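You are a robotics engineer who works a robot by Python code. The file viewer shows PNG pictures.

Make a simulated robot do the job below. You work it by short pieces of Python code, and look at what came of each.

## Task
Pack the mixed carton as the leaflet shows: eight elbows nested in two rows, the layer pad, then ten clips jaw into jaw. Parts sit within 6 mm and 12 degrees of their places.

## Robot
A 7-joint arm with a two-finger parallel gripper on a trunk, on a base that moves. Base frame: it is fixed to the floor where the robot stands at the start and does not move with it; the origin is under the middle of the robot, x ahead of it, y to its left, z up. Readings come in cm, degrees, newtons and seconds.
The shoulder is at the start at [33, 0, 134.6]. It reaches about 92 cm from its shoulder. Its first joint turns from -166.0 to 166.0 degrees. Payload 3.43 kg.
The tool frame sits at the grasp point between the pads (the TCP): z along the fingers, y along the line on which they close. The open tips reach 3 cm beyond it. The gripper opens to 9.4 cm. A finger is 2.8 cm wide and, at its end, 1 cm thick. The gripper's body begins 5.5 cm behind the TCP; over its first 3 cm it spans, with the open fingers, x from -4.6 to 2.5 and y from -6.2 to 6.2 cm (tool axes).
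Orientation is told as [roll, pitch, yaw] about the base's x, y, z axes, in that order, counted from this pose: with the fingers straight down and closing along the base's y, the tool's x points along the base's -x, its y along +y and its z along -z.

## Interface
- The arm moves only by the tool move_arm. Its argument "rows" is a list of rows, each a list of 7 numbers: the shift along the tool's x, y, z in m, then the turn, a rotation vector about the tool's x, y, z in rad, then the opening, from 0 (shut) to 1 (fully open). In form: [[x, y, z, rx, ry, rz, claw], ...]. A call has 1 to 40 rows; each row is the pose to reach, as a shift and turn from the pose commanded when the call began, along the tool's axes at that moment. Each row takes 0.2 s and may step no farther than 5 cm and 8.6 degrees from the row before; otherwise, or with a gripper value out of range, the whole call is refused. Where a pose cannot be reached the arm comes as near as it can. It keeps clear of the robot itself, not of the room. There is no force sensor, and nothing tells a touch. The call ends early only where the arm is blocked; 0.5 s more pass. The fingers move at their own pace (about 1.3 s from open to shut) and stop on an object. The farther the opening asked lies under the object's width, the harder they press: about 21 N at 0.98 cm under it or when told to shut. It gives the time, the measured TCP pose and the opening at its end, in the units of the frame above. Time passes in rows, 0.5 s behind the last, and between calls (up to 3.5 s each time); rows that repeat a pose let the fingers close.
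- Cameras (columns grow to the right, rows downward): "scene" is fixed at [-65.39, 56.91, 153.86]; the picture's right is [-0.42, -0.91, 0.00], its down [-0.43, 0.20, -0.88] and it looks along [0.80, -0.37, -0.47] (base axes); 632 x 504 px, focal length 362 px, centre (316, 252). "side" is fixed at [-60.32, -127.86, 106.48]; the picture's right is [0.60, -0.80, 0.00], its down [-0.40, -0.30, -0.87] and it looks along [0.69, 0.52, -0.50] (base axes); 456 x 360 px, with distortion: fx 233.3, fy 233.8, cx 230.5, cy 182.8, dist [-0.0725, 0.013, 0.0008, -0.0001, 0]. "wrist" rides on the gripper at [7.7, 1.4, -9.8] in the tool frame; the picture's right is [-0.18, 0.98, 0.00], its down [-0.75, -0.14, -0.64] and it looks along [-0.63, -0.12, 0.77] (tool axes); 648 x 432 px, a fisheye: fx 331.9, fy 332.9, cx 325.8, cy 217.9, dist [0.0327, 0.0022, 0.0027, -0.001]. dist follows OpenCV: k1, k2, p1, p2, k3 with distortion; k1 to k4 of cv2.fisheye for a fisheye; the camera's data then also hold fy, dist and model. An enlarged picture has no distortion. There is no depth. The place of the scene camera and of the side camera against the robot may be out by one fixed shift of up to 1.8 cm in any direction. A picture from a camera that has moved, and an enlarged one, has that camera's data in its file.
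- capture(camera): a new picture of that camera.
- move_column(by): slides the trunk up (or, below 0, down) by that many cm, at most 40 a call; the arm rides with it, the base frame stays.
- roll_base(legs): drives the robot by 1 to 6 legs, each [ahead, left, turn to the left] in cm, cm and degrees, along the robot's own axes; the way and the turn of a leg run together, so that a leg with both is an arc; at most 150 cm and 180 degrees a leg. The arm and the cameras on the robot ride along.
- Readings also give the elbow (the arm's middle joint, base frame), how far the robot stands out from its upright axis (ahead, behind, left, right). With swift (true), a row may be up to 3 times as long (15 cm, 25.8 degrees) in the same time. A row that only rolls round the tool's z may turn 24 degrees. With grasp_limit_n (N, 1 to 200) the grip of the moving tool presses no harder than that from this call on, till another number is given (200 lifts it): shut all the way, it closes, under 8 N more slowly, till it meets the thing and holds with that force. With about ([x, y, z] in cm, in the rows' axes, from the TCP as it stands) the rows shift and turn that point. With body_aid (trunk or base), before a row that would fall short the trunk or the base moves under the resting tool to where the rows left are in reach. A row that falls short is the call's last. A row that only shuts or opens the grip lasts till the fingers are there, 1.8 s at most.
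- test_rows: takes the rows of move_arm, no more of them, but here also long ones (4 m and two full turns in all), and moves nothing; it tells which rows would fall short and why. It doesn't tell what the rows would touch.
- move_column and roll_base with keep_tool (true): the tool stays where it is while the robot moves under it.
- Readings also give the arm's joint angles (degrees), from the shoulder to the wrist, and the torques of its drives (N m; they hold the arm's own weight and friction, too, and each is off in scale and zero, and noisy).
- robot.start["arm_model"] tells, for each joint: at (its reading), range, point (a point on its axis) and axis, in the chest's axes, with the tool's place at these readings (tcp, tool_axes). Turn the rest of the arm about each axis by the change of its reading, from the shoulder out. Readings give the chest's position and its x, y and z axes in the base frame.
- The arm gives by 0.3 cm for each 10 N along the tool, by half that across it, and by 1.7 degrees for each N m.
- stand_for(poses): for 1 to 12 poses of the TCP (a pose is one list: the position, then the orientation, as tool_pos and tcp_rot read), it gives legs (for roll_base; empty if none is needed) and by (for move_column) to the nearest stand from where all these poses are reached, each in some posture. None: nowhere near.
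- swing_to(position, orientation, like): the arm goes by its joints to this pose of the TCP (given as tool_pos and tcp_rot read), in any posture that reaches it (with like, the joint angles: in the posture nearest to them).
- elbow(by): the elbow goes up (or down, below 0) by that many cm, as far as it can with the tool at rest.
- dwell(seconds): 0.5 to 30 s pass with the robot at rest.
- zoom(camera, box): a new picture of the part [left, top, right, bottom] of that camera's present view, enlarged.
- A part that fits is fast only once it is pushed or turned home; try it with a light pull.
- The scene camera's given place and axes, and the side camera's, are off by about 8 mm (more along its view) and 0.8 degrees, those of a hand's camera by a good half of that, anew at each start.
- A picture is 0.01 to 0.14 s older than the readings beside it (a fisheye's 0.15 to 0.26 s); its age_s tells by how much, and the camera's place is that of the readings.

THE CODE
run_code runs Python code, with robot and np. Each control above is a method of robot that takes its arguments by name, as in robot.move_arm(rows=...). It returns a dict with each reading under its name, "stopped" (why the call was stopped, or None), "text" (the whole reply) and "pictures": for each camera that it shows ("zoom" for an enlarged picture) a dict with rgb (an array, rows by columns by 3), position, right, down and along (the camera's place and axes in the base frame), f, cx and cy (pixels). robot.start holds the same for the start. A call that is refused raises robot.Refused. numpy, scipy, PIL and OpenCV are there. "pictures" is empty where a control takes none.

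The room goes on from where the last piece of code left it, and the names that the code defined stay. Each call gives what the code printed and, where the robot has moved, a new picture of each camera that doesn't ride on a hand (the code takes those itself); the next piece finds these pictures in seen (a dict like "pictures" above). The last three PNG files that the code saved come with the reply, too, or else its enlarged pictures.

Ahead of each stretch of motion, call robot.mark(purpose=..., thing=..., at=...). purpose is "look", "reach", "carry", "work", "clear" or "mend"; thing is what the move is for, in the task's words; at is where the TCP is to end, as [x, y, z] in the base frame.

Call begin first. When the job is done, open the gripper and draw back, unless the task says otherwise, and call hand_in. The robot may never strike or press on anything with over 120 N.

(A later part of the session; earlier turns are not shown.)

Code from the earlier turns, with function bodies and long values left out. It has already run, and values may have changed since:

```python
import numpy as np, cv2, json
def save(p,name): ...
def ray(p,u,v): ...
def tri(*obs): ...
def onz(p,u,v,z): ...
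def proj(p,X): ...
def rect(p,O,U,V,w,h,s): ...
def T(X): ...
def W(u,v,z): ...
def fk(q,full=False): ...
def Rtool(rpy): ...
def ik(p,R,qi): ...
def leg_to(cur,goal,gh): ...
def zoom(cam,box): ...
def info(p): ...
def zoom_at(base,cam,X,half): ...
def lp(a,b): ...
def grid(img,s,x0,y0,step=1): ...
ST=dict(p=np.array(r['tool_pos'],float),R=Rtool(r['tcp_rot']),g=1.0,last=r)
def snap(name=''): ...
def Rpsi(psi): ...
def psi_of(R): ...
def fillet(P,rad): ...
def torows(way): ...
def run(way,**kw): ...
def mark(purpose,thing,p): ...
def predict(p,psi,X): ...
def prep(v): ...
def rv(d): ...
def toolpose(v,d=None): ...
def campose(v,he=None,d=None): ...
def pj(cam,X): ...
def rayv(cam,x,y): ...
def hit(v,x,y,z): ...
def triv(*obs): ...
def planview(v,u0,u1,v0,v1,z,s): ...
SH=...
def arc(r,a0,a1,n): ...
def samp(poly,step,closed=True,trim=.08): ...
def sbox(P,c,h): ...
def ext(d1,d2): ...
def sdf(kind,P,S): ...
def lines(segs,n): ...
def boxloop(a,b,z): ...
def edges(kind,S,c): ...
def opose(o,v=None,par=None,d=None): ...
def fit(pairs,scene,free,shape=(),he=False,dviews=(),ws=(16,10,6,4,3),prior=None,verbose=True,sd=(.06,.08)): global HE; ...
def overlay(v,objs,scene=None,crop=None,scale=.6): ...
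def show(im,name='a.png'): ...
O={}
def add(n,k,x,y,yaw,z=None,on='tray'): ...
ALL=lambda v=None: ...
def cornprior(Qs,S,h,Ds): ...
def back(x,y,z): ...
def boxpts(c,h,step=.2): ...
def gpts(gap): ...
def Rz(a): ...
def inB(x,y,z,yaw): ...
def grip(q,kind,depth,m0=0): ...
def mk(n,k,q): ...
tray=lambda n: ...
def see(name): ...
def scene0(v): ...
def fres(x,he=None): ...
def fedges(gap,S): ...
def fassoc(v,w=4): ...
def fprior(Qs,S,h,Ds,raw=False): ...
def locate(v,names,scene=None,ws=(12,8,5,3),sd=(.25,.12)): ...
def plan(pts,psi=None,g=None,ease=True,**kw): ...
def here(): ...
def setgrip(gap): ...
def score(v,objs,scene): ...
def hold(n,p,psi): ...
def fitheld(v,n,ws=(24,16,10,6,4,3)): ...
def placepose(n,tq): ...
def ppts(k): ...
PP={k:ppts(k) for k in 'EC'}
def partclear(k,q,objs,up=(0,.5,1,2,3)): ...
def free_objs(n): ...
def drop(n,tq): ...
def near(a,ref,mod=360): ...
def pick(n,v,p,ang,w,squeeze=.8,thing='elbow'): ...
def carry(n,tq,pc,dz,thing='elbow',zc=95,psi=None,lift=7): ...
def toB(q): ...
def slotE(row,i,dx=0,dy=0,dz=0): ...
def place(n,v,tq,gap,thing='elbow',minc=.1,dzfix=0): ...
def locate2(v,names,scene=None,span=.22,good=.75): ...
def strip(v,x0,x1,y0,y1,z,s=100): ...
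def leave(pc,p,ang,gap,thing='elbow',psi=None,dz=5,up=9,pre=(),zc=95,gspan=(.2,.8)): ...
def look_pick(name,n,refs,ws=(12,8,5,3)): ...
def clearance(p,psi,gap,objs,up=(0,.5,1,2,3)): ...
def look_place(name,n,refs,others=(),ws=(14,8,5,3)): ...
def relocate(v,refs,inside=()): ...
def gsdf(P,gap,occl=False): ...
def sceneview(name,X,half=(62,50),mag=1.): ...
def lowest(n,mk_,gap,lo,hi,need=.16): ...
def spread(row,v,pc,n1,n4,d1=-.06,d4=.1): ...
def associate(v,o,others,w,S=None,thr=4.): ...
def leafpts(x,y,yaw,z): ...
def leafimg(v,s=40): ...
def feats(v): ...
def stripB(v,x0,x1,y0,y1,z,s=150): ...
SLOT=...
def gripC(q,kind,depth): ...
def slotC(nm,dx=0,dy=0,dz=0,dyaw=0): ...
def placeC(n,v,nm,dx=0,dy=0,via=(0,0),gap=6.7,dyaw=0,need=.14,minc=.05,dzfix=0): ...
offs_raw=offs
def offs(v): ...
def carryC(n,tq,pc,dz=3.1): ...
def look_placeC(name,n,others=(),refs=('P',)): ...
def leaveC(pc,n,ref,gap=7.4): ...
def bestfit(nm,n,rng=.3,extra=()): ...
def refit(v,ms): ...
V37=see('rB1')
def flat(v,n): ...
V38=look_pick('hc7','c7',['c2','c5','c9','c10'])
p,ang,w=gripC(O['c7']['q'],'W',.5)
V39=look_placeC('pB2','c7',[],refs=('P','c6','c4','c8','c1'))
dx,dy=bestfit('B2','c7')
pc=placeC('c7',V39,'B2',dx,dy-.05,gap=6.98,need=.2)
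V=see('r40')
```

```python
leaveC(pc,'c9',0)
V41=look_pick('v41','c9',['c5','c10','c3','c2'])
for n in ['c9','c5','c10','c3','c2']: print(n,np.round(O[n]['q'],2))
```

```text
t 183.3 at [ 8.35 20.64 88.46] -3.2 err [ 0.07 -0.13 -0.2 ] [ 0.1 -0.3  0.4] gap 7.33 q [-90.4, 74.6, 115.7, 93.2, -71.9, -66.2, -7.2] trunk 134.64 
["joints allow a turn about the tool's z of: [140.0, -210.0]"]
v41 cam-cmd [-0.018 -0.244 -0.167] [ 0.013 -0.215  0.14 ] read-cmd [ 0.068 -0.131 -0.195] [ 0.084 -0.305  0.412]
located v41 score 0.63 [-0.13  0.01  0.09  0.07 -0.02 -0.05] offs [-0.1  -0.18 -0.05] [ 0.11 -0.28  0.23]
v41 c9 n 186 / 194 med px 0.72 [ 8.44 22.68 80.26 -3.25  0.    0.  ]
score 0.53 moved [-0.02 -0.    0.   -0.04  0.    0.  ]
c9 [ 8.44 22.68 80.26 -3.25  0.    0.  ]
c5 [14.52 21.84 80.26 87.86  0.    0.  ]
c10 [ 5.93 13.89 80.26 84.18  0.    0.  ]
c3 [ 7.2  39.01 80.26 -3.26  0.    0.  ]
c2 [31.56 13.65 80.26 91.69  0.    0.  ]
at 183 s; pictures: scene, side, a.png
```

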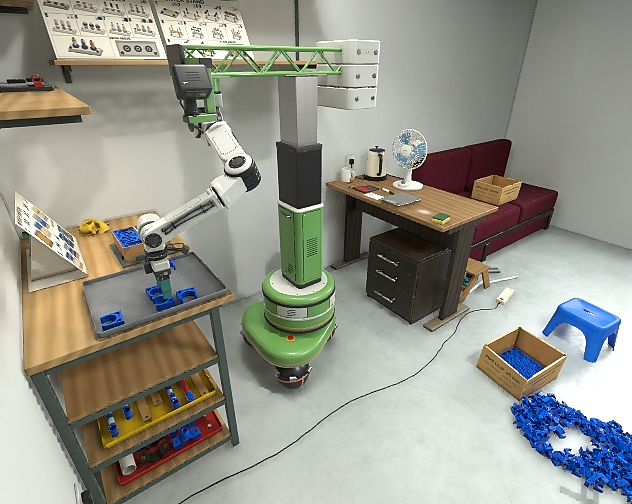

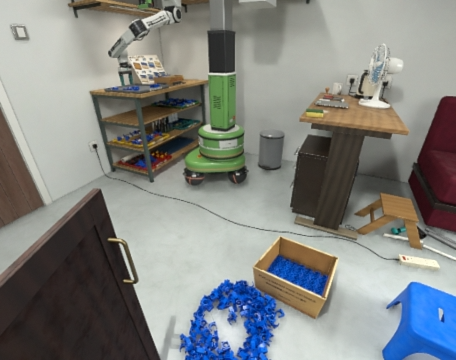

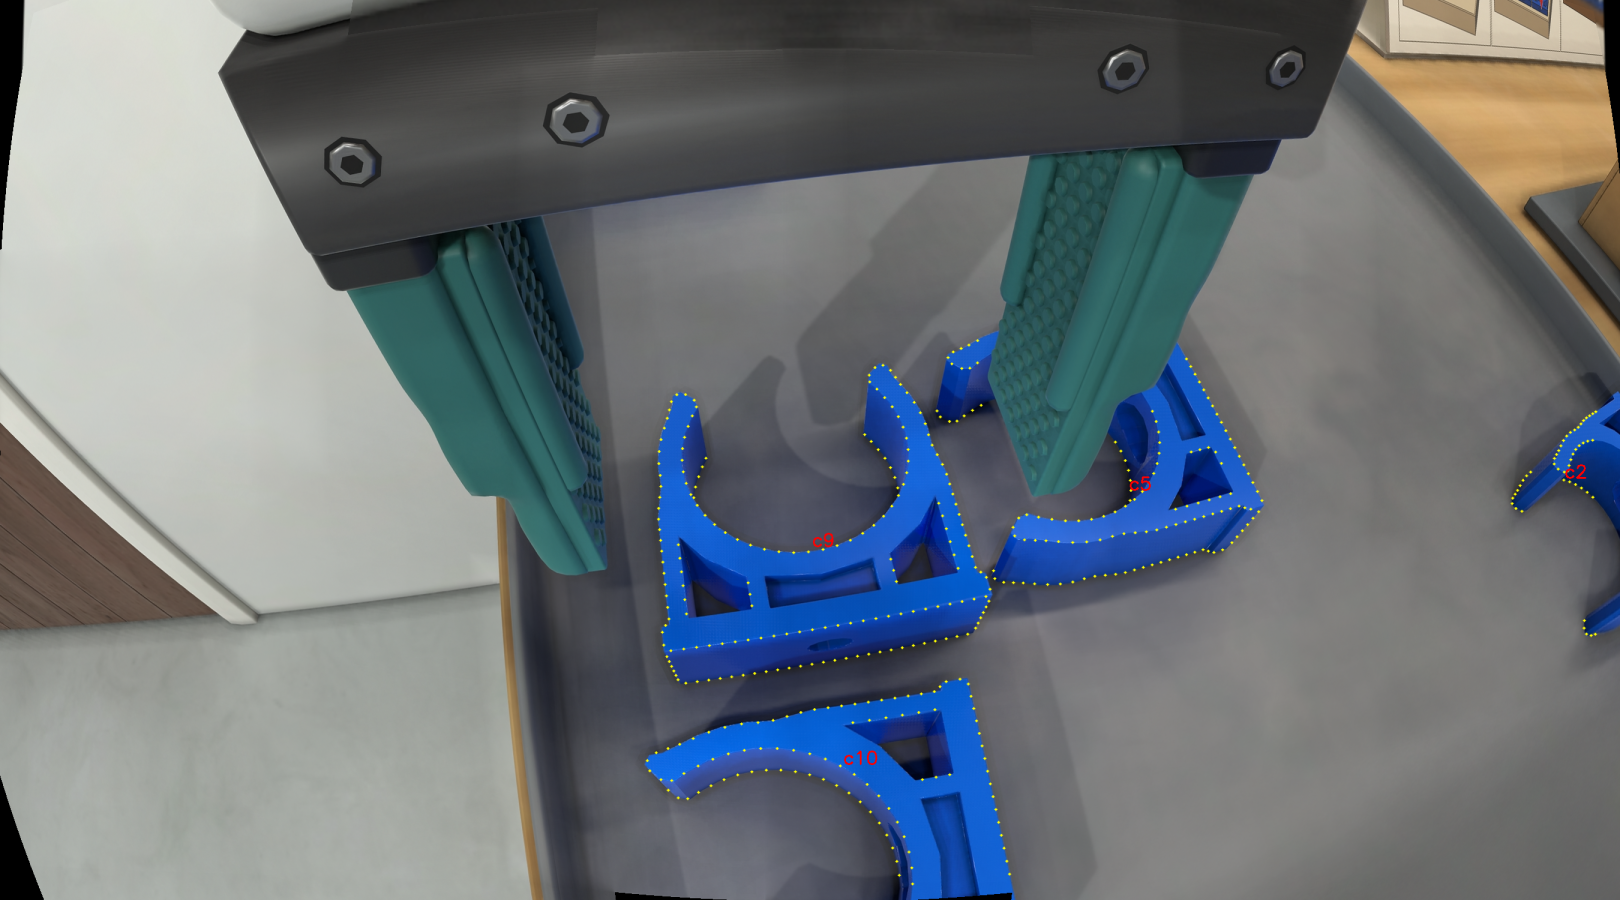

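```python
import inspect,dis
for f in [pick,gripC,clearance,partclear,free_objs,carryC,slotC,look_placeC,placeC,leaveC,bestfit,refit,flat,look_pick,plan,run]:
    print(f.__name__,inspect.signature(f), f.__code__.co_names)
print(gripC(O['c9']['q'],'W',.5))
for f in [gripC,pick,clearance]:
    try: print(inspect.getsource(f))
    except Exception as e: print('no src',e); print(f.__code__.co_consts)
```

```text
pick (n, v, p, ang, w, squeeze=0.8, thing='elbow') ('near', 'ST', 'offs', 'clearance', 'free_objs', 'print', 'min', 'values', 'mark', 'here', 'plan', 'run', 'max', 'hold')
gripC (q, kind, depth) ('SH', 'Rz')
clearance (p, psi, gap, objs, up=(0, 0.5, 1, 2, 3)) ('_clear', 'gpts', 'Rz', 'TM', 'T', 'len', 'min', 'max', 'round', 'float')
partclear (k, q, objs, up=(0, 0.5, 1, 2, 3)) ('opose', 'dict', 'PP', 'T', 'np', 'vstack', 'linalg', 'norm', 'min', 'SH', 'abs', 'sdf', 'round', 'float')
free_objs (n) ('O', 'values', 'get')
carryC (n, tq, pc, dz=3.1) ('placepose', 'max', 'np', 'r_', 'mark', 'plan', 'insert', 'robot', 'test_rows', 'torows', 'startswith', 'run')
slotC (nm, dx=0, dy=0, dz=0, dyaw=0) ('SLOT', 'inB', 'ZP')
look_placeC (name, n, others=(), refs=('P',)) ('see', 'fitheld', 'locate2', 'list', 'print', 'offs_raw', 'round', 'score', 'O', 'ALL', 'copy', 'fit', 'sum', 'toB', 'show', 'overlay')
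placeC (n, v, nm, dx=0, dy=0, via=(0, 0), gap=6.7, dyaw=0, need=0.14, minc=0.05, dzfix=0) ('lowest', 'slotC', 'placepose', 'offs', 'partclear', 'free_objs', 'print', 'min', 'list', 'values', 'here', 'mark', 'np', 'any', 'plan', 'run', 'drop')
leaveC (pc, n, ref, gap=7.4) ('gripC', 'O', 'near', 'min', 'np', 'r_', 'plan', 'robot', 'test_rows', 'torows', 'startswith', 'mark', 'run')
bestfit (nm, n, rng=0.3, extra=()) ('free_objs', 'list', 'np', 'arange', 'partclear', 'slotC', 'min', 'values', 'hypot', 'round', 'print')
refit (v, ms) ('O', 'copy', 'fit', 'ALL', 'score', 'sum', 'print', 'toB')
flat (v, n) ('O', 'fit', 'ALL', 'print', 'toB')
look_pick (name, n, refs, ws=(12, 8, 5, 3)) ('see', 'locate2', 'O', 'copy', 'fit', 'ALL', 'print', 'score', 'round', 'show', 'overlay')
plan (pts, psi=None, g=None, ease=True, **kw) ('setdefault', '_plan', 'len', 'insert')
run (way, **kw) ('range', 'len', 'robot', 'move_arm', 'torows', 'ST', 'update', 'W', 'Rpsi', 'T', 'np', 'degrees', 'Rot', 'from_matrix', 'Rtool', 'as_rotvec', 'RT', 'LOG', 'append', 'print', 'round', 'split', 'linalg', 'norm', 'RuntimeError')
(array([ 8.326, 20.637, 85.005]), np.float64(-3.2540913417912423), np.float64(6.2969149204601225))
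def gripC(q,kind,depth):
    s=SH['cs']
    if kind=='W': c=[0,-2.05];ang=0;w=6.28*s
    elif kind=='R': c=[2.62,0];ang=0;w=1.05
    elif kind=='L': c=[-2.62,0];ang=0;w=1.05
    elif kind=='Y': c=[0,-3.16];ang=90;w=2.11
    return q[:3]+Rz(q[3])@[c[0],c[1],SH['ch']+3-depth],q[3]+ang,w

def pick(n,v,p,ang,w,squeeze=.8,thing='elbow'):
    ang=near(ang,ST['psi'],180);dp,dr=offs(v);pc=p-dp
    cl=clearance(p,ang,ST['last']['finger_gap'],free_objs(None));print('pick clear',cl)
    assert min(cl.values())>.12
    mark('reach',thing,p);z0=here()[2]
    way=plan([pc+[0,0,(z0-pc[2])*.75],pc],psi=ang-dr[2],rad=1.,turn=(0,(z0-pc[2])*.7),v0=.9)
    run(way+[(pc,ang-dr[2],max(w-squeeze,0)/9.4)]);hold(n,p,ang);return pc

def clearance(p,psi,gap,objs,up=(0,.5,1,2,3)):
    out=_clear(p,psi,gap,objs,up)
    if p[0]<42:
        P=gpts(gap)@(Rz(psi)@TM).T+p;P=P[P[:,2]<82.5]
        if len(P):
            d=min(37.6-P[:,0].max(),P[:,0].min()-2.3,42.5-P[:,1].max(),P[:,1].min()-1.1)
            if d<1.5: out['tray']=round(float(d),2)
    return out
at 183 s; pictures: none, as the robot has not moved
```

```python
for d in (.5,.55):
    p,ang,w=gripC(O['c9']['q'],'W',d)
    print(clearance(p,ang,7.33,free_objs(None)))
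print(SH,SLOT)
```

```text
{'c5': -0.23, 'c9': 0.4, 'tray': 1.29}
{'c5': -0.23, 'c9': 0.4, 'tray': 1.29}
{'Rs': np.float64(1.9042718774876797), 'a': np.float64(4.216085301604205), 's0': np.float64(2.031354367669959), 'rb': np.float64(1.7559850834502524), 'Ri': np.float64(1.655204925816571), 'hb': 1.95, 'cs': np.float64(1.002693458671994), 'ch': np.float64(2.2421611779705772), 'ca': np.float64(10.449507436787455), 'cb': np.float64(9.04680376118286), 'ct': np.float64(0.2802989811196917), 'cH': np.float64(6.4747482600925), 'pa': 10.25, 'pb': 8.85, 'pt': 0.3, 'rt': np.float64(0.2444599895454247), 'rH': np.float64(2.28245752890683), 'ztray': np.float64(80.2631451452799), 'g0': np.float64(0.08959511297595892), 'gw': np.float64(1.3908649731479505)} {'A1': (-6.88, 4.64, 180), 'A2': (0, 4.64, 180), 'A3': (6.88, 4.64, 180), 'B1': (-3.44, 4.64, 0), 'B2': (3.44, 4.64, 0), 'D1': (-6.88, -4.64, 0), 'D2': (0, -4.64, 0), 'D3': (6.88, -4.64, 0), 'E1': (-3.44, -4.64, 180), 'E2': (3.44, -4.64, 180)}
at 183 s; pictures: none, as the robot has not moved
```

```python
refit_q=O['c5']['q'].copy()
_=fit([(V41,O['c5'])],ALL,{'c5':[0,1,3]},ws=(6,4,3));print(O['c5']['q']-refit_q)
q=O['c9']['q']
for yy in (-2.05,-1.8,-1.6,-1.4,-1.2,-1.0,-.8):
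    p=q[:3]+Rz(q[3])@[0,yy,SH['ch']+3-.55]
    print(yy,clearance(p,q[3],7.33,free_objs(None)))
P=PP['C'];top=P[np.abs(P[:,2]-P[:,2].max())<.05]
for y0 in np.arange(-3.8,1.6,.3):
    s=top[np.abs(top[:,1]-y0)<.15]
    if len(s): print(round(y0,1),round(s[:,0].max(),2),end=' | ')
G=gpts(7.33);print();print(G[G[:,2]>2.4].min(0),G[G[:,2]>2.4].max(0))
```

```text
v41 c5 n 132 / 132 med px 0.35 [14.51 21.84 80.26 87.78  0.    0.  ]
[-0.004  0.001  0.    -0.08   0.     0.   ]
-2.05 {'c5': -0.23, 'c9': 0.4, 'tray': 1.29}
-1.8 {'c5': -0.23, 'c9': 0.52, 'tray': 1.3}
-1.6 {'c5': -0.23, 'c9': 0.52, 'tray': 1.31}
-1.4 {'c5': -0.2, 'c9': 0.52, 'tray': 1.33}
-1.2 {'c5': -0.06, 'c9': 0.52, 'tray': 1.34}
-1.0 {'c5': 0.12, 'c9': 0.52, 'tray': 1.35}
-0.8 {'c5': 0.32, 'c9': 0.52, 'tray': 1.36}
-3.8 3.28 | -3.5 3.1 | -3.2 3.1 | -2.9 3.1 | -2.6 3.1 | -2.3 3.1 | -2.0 3.1 | -1.7 3.1 | -1.4 3.1 | -1.1 3.1 | -0.8 3.1 | -0.5 3.04 | -0.2 2.98 | 0.1 3.04 | 0.4 2.98 | 0.7 2.98 | 1.0 2.86 | 1.3 2.74 | 1.6 2.68 | 
[-1.4   -4.665  2.421] [1.4   4.665 3.   ]
at 183 s; pictures: none, as the robot has not moved
```

```python
q=O['c9']['q']
p=q[:3]+Rz(q[3])@[0,-.75,SH['ch']+3-.6];ang=q[3]
pc=pick('c9',V41,p,ang,6.3,squeeze=.75,thing='clip')
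v=see('h42');fitheld(v,'c9',(14,8,5,3));show(overlay(v,ALL()))
```

```text
pick clear {'c5': 0.37, 'c9': 0.52, 'tray': 1.36}
t 185.2 at [ 8.5  22.12 84.96] -3.5 err [ 0.06 -0.25 -0.09] [-0.  -0.3  0.1] gap 6.51 q [-87.5, 70.7, 116.0, 86.8, -70.4, -64.3, -4.9] trunk 134.64 
["joints allow a turn about the tool's z of: [180.0, -210.0]"]
h42 cam-cmd [ 0.073 -0.073 -0.091] [ 0.04  -0.275 -0.112] read-cmd [ 0.059 -0.25  -0.085] [-0.018 -0.299  0.079]
h42 c9 n 169 / 187 med px 0.51 [-0.01  0.7  -4.52  0.23 -0.06  0.24]
score 0.55
at 185 s; pictures: scene, side, a.png
```

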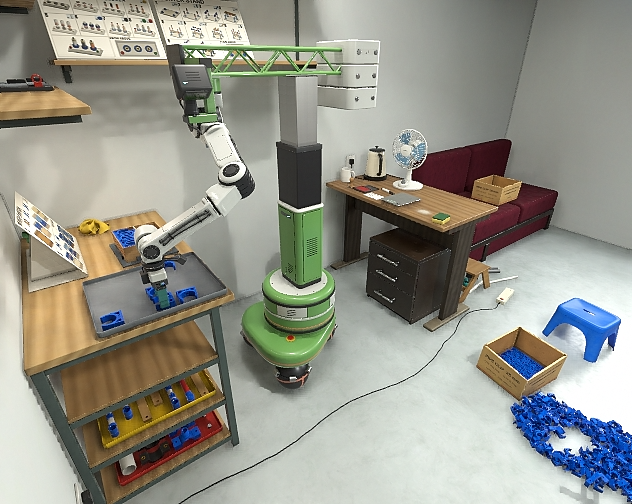

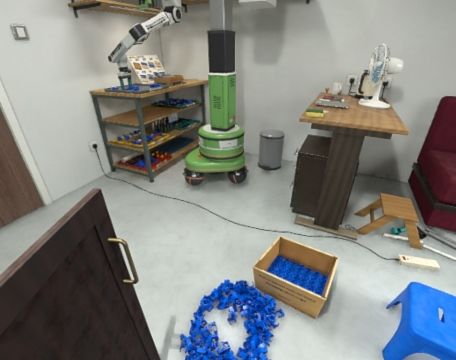

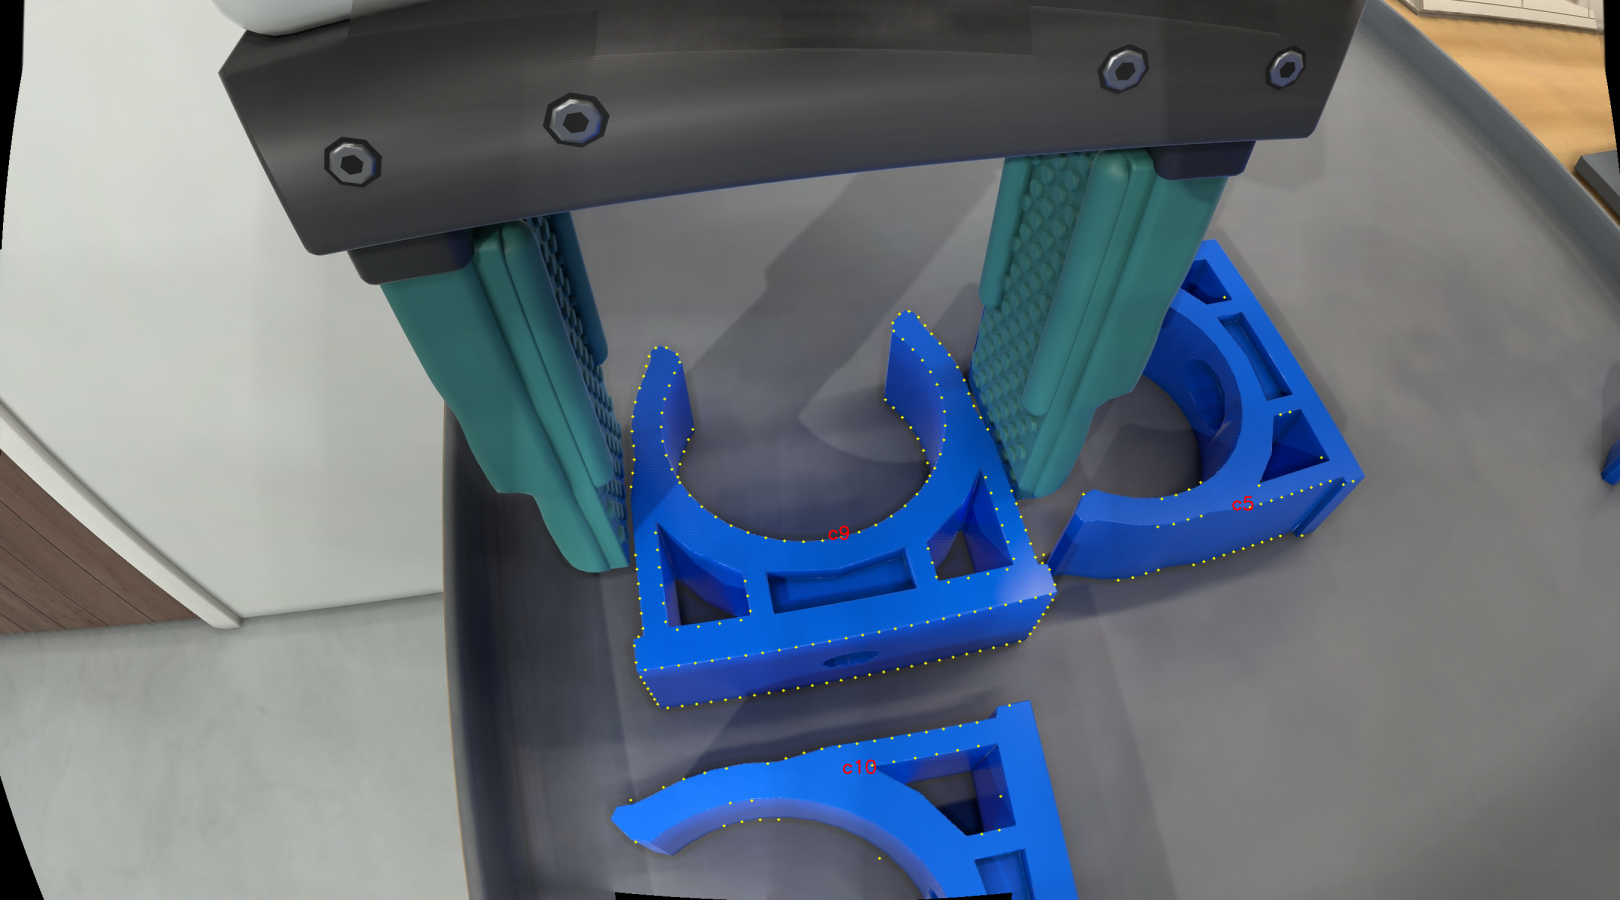

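```python
carryC('c9',slotC('D2',-.08,.25),pc,dz=3.05)
V43=look_placeC('v43','c9',[],refs=('P','c6','c4','c8','c1','c7'))
refit(V43,['P'])
```

```text
t 189.4 at [57.29 11.58 92.87] 1.6 err [ 0.15 -0.03  0.25] [ 0.3 -0.2  0. ] gap 6.51 q [-29.5, 52.6, 103.3, 119.0, -50.9, -97.6, -92.9] trunk 134.62 
["joints allow a turn about the tool's z of: [300.0, -100.0]"]
v43 cam-cmd [-0.028 -0.206  0.055] [ 0.366 -0.011 -0.272] read-cmd [ 0.154 -0.029  0.246] [ 0.305 -0.192  0.044]
v43 c9 n 174 / 187 med px 0.52 [-0.01  0.7  -4.53  0.21 -0.2   0.26]
score 0.62
located v43 score 0.50 [ 0.06 -0.12 -0.14 -0.19 -0.    0.14] offs [ 0.13 -0.24 -0.05] [ 0.14 -0.1   0.03]
raw offs [ 0.125 -0.236  0.01 ] {'B': np.float64(0.5), 'P': np.float64(0.22), 'c6': np.float64(0.36), 'c4': np.float64(0.6), 'c8': np.float64(0.57), 'c1': np.float64(0.55), 'c7': np.float64(0.65)}
P [0.09 0.16 4.13 0.34] was [0.09 0.12 4.13 0.24] n 53 score 0.53
at 189 s; pictures: scene, side, a.png
```

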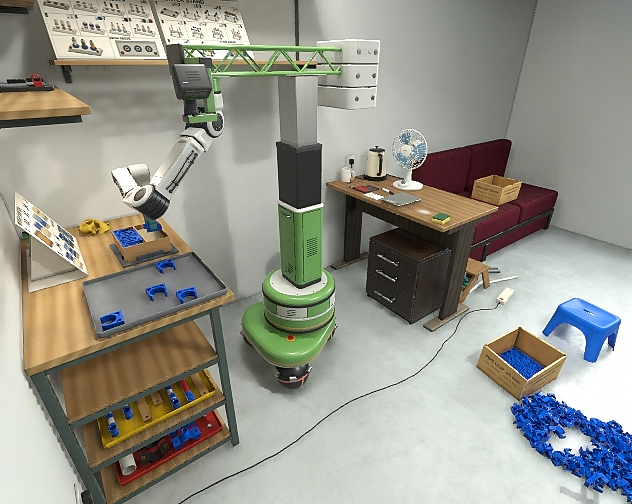

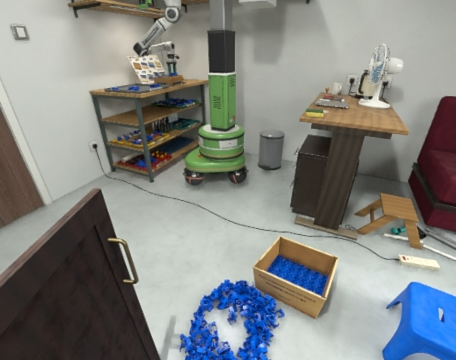

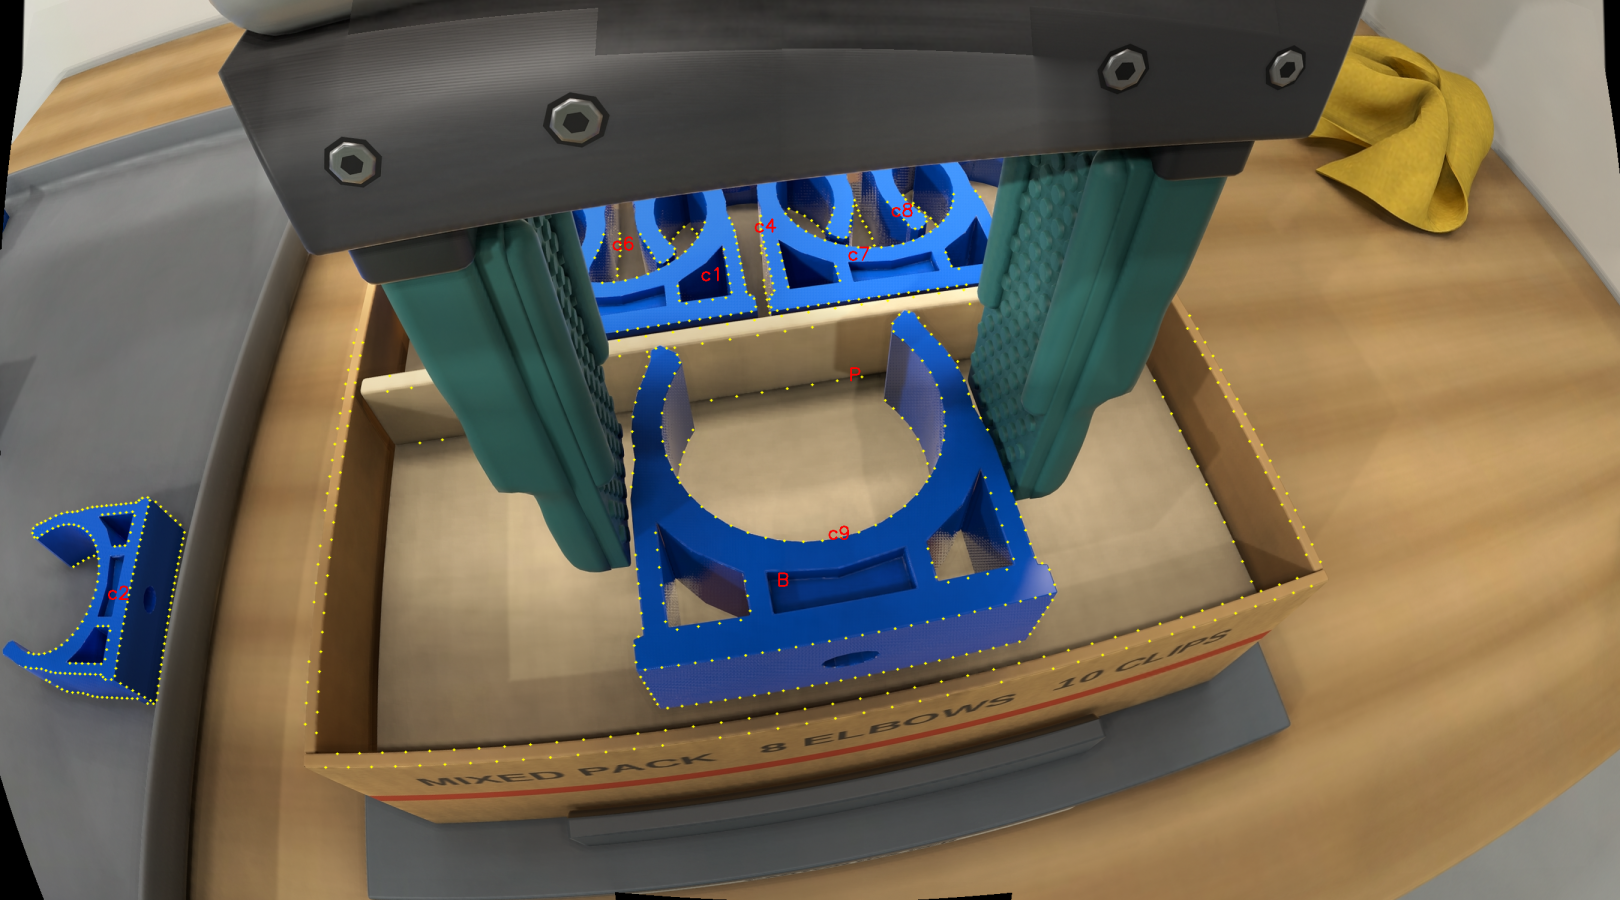

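```python
pc=placeC('c9',V43,'D2',0,-.06,via=(0,.25),gap=7.1,need=.1)
V=see('r44'); locate2(V,['B','P','c1','c7','c4','c8'],good=.5); _=fit([(V,O['c9'])],ALL,{'c9':[0,1,2,3,4,5]},ws=(14,8,4,3)); print(toB(O['c9']['q'])); flat(V,'c9'); show(overlay(V,ALL()),'b.png')
```

```text
release height 0.06 fingers {} part {'B': 0.13} on the way {'B': 0.38}
t 191.2 at [57.26 11.51 89.95] 1.5 err [ 0.03 -0.02 -0.07] [0.  0.  0.3] gap 7.1 q [-30.7, 50.9, 106.4, 115.7, -48.3, -94.3, -90.9] trunk 134.62 
["joints allow a turn about the tool's z of: [300.0, -110.0]"]
r44 cam-cmd [ 0.135 -0.022 -0.197] [ 0.019  0.05  -0.127] read-cmd [ 0.033 -0.02  -0.069] [0.    0.    0.251]
located r44 score 0.47 [ 0.1  -0.07 -0.07 -0.11  0.05  0.05] offs [ 0.19 -0.09 -0.05] [-0.1   0.08  0.11]
r44 c9 n 103 / 158 med px 0.42 [57.43 11.98 85.41  1.91  2.09  0.49]
[ 0.08 -4.7   4.23  0.12]
c9 [ 0.1  -4.62  4.13 -0.06]
at 191 s; pictures: scene, side, b.png
```

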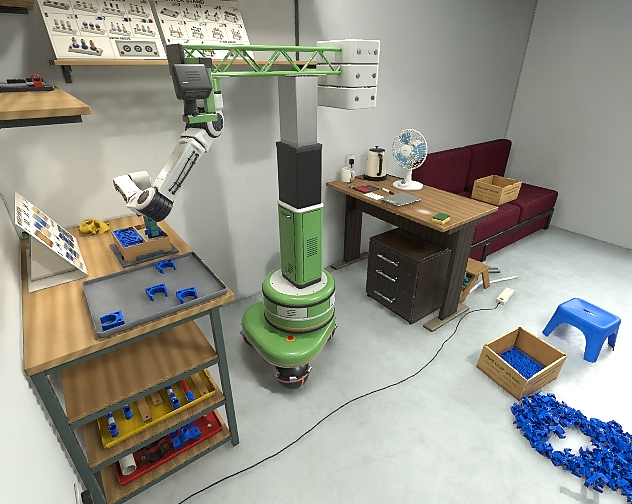

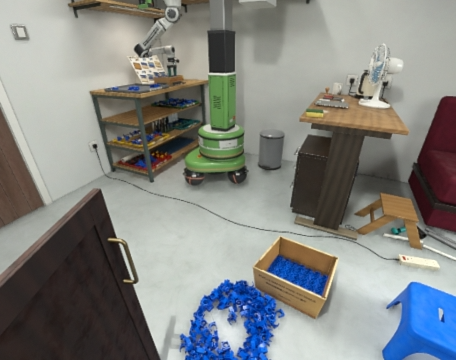

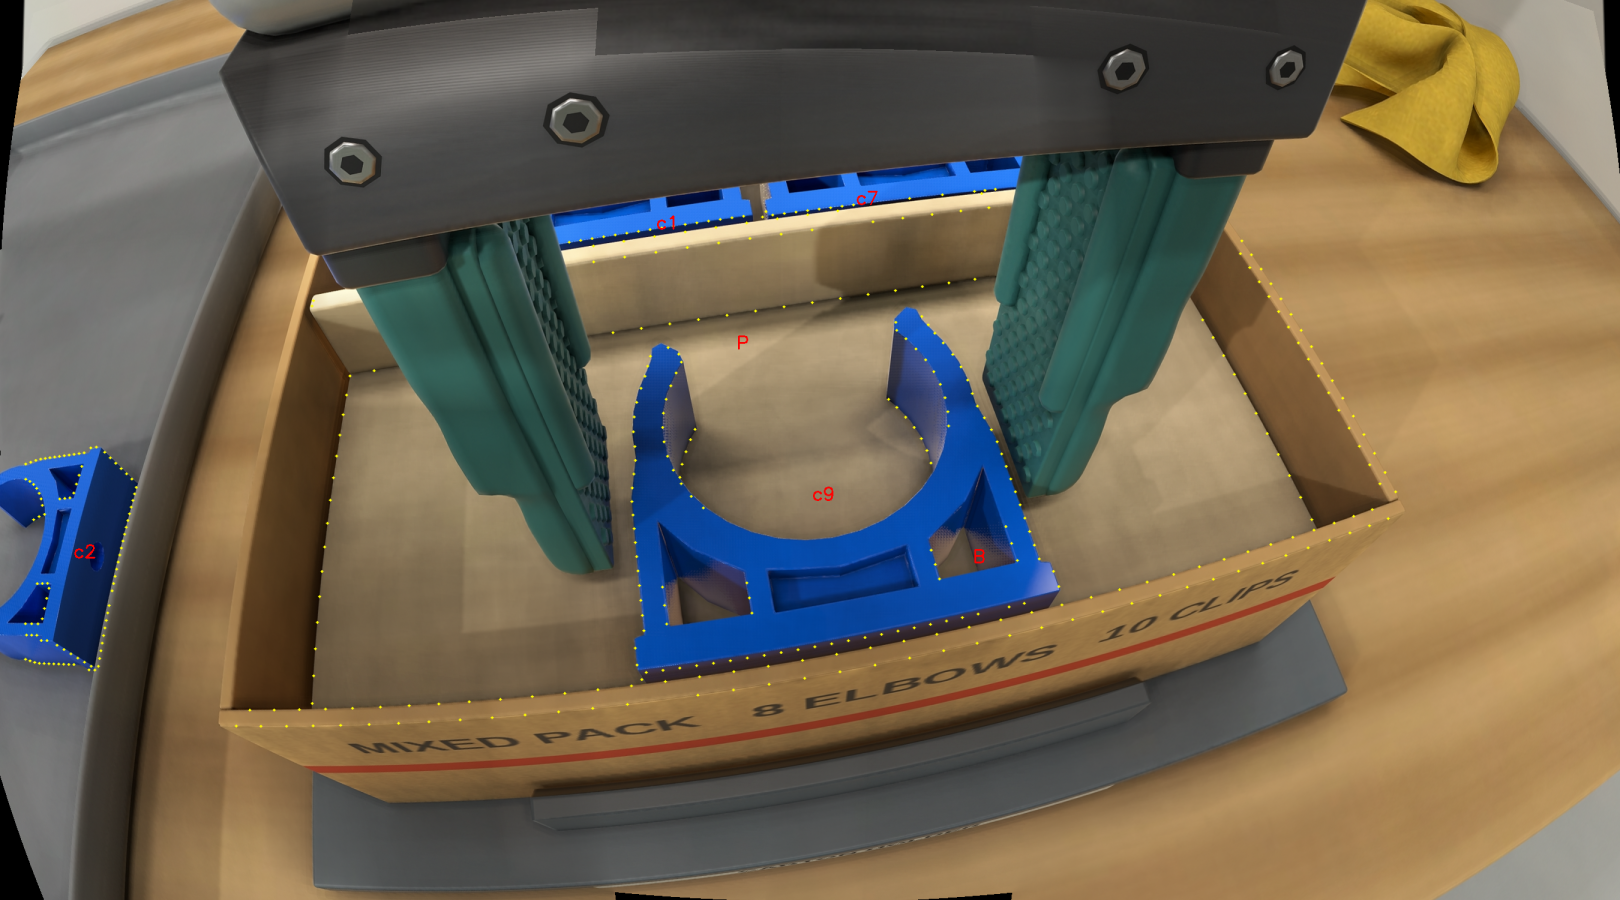

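```python
leaveC(pc,'c3',0,gap=7.1)
V45=see('v45')
q=O['c3']['q'].copy();_=fit([(V45,O['c3'])],ALL,{'c3':[0,1,3]},ws=(14,8,5,3));print(score(V45,[O['c3']],ALL()),O['c3']['q']-q)
show(overlay(V45,ALL()))
```

```text
t 195.3 at [ 7.09 36.96 88.46] -3.3 err [-0.12 -0.03 -0.11] [-0.  -0.1 -0. ] gap 7.1 q [-65.6, 70.4, 103.1, 59.0, -79.1, -69.1, 5.6] trunk 134.57 
["joints allow a turn about the tool's z of: [160.0, -180.0]"]
v45 cam-cmd [ 0.011 -0.087 -0.154] [-0.052  0.057 -0.339] read-cmd [-0.117 -0.029 -0.105] [-0.006 -0.1   -0.041]
v45 c3 n 168 / 194 med px 0.80 [ 7.19 38.92 80.26 -3.29  0.    0.  ]
0.458356268254095 [-0.008 -0.087  0.    -0.026  0.     0.   ]
at 195 s; pictures: scene, side, a.png
```

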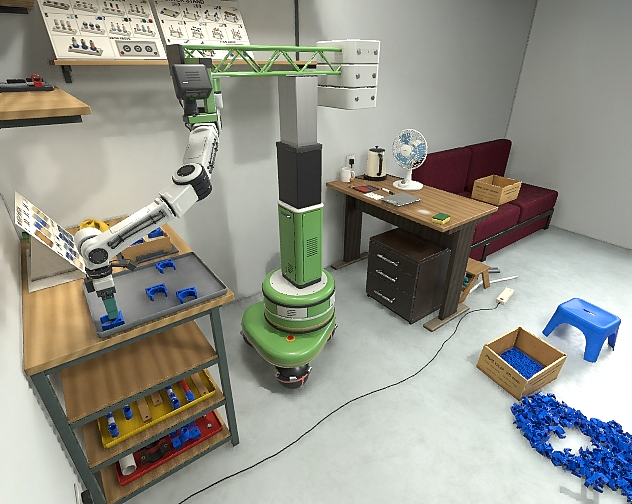

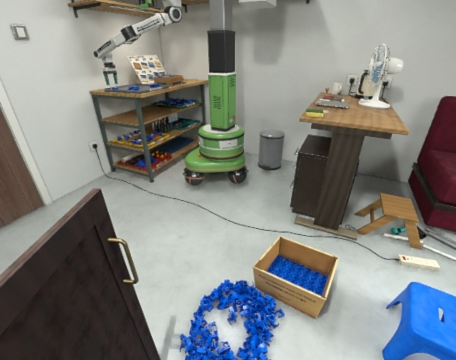

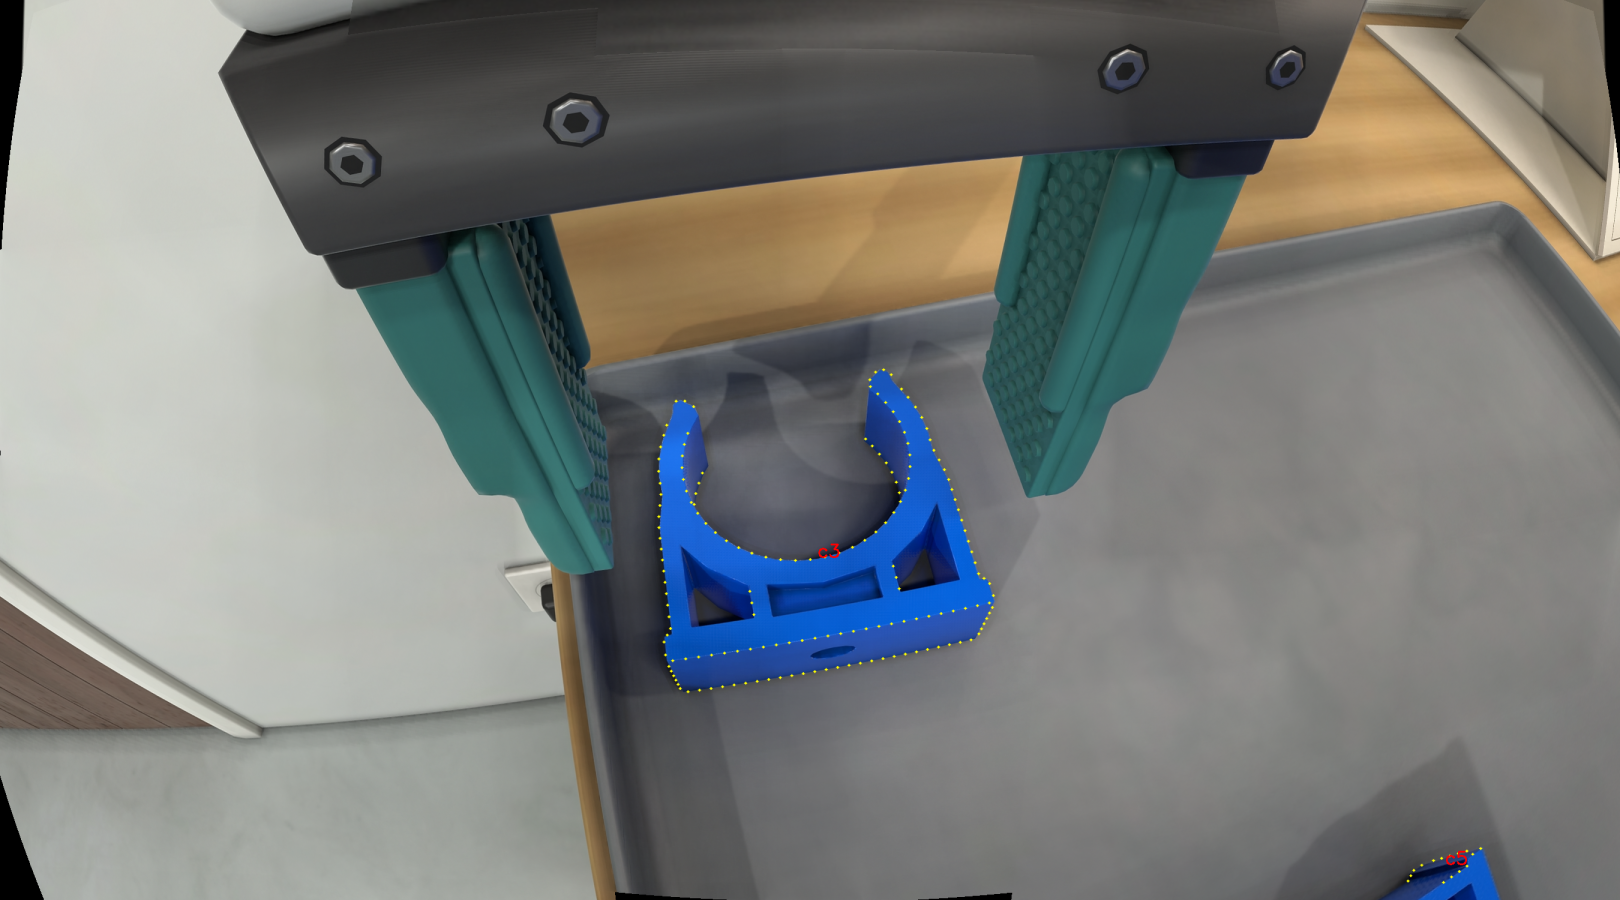

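```python
q0=O['c3']['q'].copy()
_=fit([(V45,O['c3'])],ALL,{'c3':[0,1,2,3]},ws=(6,4,3));print(score(V45,[O['c3']],ALL()),O['c3']['q'])
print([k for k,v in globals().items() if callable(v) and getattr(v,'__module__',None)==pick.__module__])
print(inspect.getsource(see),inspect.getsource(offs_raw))
p,ang,w=gripC(O['c3']['q'],'W',.5);print(p,clearance(p,ang,7.1,free_objs(None)))
```

```text
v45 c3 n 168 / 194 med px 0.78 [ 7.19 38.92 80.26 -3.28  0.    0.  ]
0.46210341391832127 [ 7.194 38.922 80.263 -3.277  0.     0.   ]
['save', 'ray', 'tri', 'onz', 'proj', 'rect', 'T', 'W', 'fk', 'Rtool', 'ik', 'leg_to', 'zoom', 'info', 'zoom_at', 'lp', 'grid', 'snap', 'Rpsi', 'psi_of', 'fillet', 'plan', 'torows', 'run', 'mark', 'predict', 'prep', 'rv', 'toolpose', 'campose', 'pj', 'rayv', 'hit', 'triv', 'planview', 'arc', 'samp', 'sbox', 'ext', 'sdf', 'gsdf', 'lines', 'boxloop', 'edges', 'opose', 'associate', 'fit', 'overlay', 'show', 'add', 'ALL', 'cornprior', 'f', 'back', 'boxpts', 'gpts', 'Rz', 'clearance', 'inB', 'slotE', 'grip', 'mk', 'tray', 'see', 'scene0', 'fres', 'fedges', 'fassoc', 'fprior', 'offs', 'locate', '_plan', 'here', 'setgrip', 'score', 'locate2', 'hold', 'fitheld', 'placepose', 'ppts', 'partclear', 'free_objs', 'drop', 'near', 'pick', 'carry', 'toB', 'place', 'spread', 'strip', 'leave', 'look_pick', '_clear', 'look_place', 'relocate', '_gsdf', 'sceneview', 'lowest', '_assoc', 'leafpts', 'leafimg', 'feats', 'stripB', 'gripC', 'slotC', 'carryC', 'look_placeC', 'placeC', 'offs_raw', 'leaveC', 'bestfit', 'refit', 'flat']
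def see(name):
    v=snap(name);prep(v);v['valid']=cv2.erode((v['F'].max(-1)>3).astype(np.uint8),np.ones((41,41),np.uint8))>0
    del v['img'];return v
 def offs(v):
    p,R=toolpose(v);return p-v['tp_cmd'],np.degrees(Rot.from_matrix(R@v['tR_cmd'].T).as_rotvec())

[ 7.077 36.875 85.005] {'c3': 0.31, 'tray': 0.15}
at 195 s; pictures: none, as the robot has not moved
```

```python
im=V45['F'].copy();cam=campose(V45)
# rim height from the far rim / corner: intersect with known v
for z in (81.5,82.0,82.5):
    print(z,[hit(V45,x/.6,y/.6,z).round(2) for x,y in [(575,600),(590,700),(610,850)]], hit(V45,800/.6,333/.6,z).round(2),hit(V45,1500/.6,205/.6,z).round(2))
for u,col in ((1.5,(255,0,0)),(2.0,(0,255,0)),(2.5,(255,255,0))):
    X=np.array([[u,vv,82.] for vv in np.arange(26,43,.5)])
    for x in pj(cam,X): cv2.circle(im,(int(x[0]),int(x[1])),2,col,-1)
im=np.clip(im[800:1500,800:1400].astype(float)*1.5,0,255).astype(np.uint8)
show(cv2.resize(im,None,fx=1.5,fy=1.5))
```

```text
81.5 [array([ 1.81, 37.03, 81.5 ]), array([ 1.85, 34.71, 81.5 ]), array([ 1.75, 31.54, 81.5 ])] [ 8.31 43.17 81.5 ] [38.05 42.96 81.5 ]
82.0 [array([ 1.91, 36.8 , 82.  ]), array([ 1.94, 34.55, 82.  ]), array([ 1.85, 31.48, 82.  ])] [ 8.22 42.75 82.  ] [37.07 42.55 82.  ]
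82.5 [array([ 2.01, 36.57, 82.5 ]), array([ 2.04, 34.39, 82.5 ]), array([ 1.95, 31.41, 82.5 ])] [ 8.12 42.34 82.5 ] [36.08 42.15 82.5 ]
at 195 s; pictures: a.png
```

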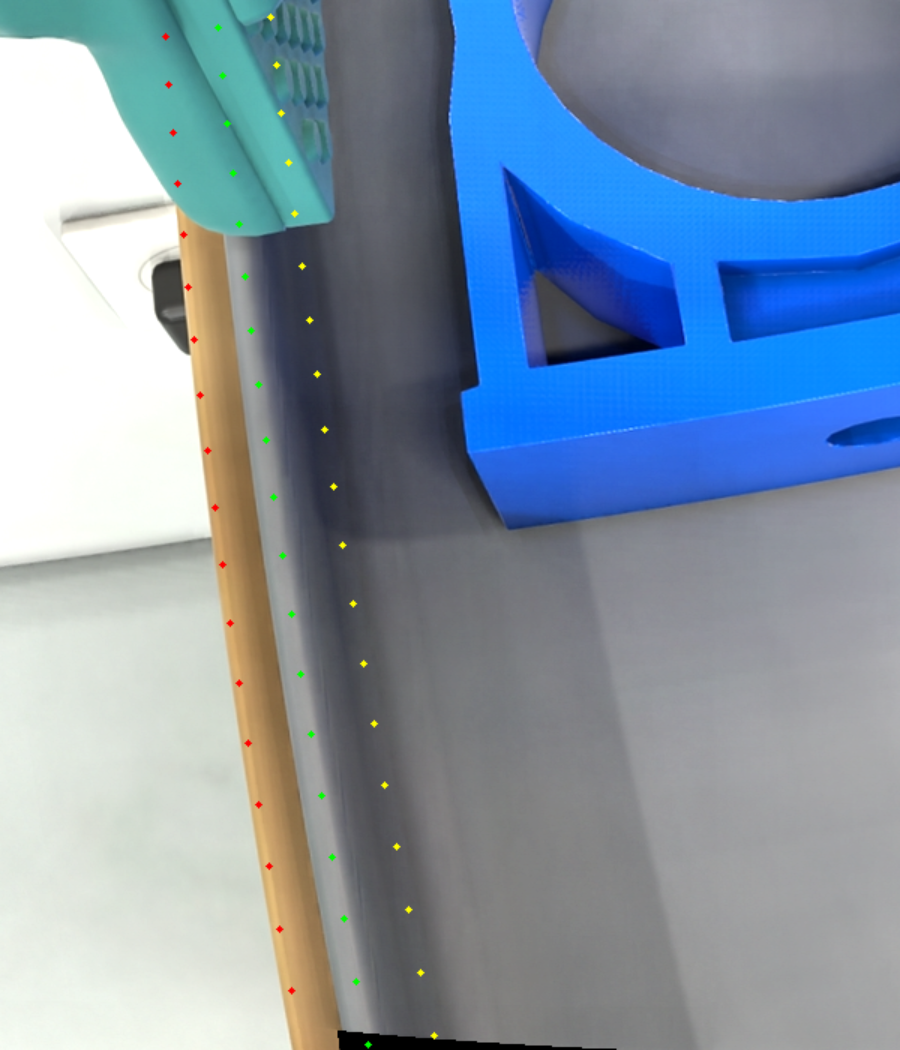

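```python
p,ang,w=gripC(O['c3']['q'],'W',.5)
pc=pick('c3',V45,p+[.04,0,0],ang,6.6,squeeze=.7,thing='clip')
assert ST['last']['finger_gap']>6.3
carryC('c3',slotC('D1',-.08,.25),pc,dz=3.05)
V46=look_placeC('v46','c3',[],refs=('P','c6','c1','c9'))
refit(V46,['c9','P'])
print(bestfit('D1','c3'))
```

```text
pick clear {'c3': 0.28, 'tray': 0.19}
t 197.1 at [ 7.17 36.93 85.06] -3.1 err [-0.09 -0.08 -0.12] [-0.1 -0.1  0.4] gap 6.55 q [-63.9, 66.9, 102.8, 53.9, -77.7, -66.7, 7.5] trunk 134.57 
["joints allow a turn about the tool's z of: [160.0, -180.0]"]
t 201.2 at [50.49 10.03 93.1 ] 1.8 err [ 0.08 -0.06 -0.03] [ 0.  -0.1  0.2] gap 6.55 q [-44.1, 55.0, 111.1, 127.9, -50.3, -96.7, -90.0] trunk 134.54 
["joints allow a turn about the tool's z of: [310.0, -100.0]"]
v46 cam-cmd [ 0.064 -0.195 -0.061] [-0.007 -0.033 -0.048] read-cmd [ 0.08  -0.061 -0.031] [ 0.003 -0.1    0.213]
v46 c3 n 181 / 192 med px 0.56 [ 0.01  2.06 -4.62 -0.33 -0.71 -0.03]
score 0.60
located v46 score 0.52 [-0.03 -0.07  0.13 -0.2  -0.05  0.14] offs [ 0.04 -0.2  -0.05] [-0.21 -0.12  0.23]
raw offs [ 0.04  -0.2    0.079] {'B': np.float64(0.63), 'P': np.float64(0.48), 'c6': np.float64(0.46), 'c1': np.float64(0.66), 'c9': np.float64(0.28)}
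c9 [ 0.08 -4.56  4.13  0.01] was [ 0.1  -4.62  4.13 -0.06] n 91 score 0.70 
P [0.09 0.17 4.13 0.29] was [0.09 0.16 4.13 0.34] n 65 score 0.50 
best D1 (np.float64(0.05), np.float64(0.14), {'B': 0.33, 'c9': 0.32})
(np.float64(0.05), np.float64(0.14))
at 201 s; pictures: scene, side, a.png
```

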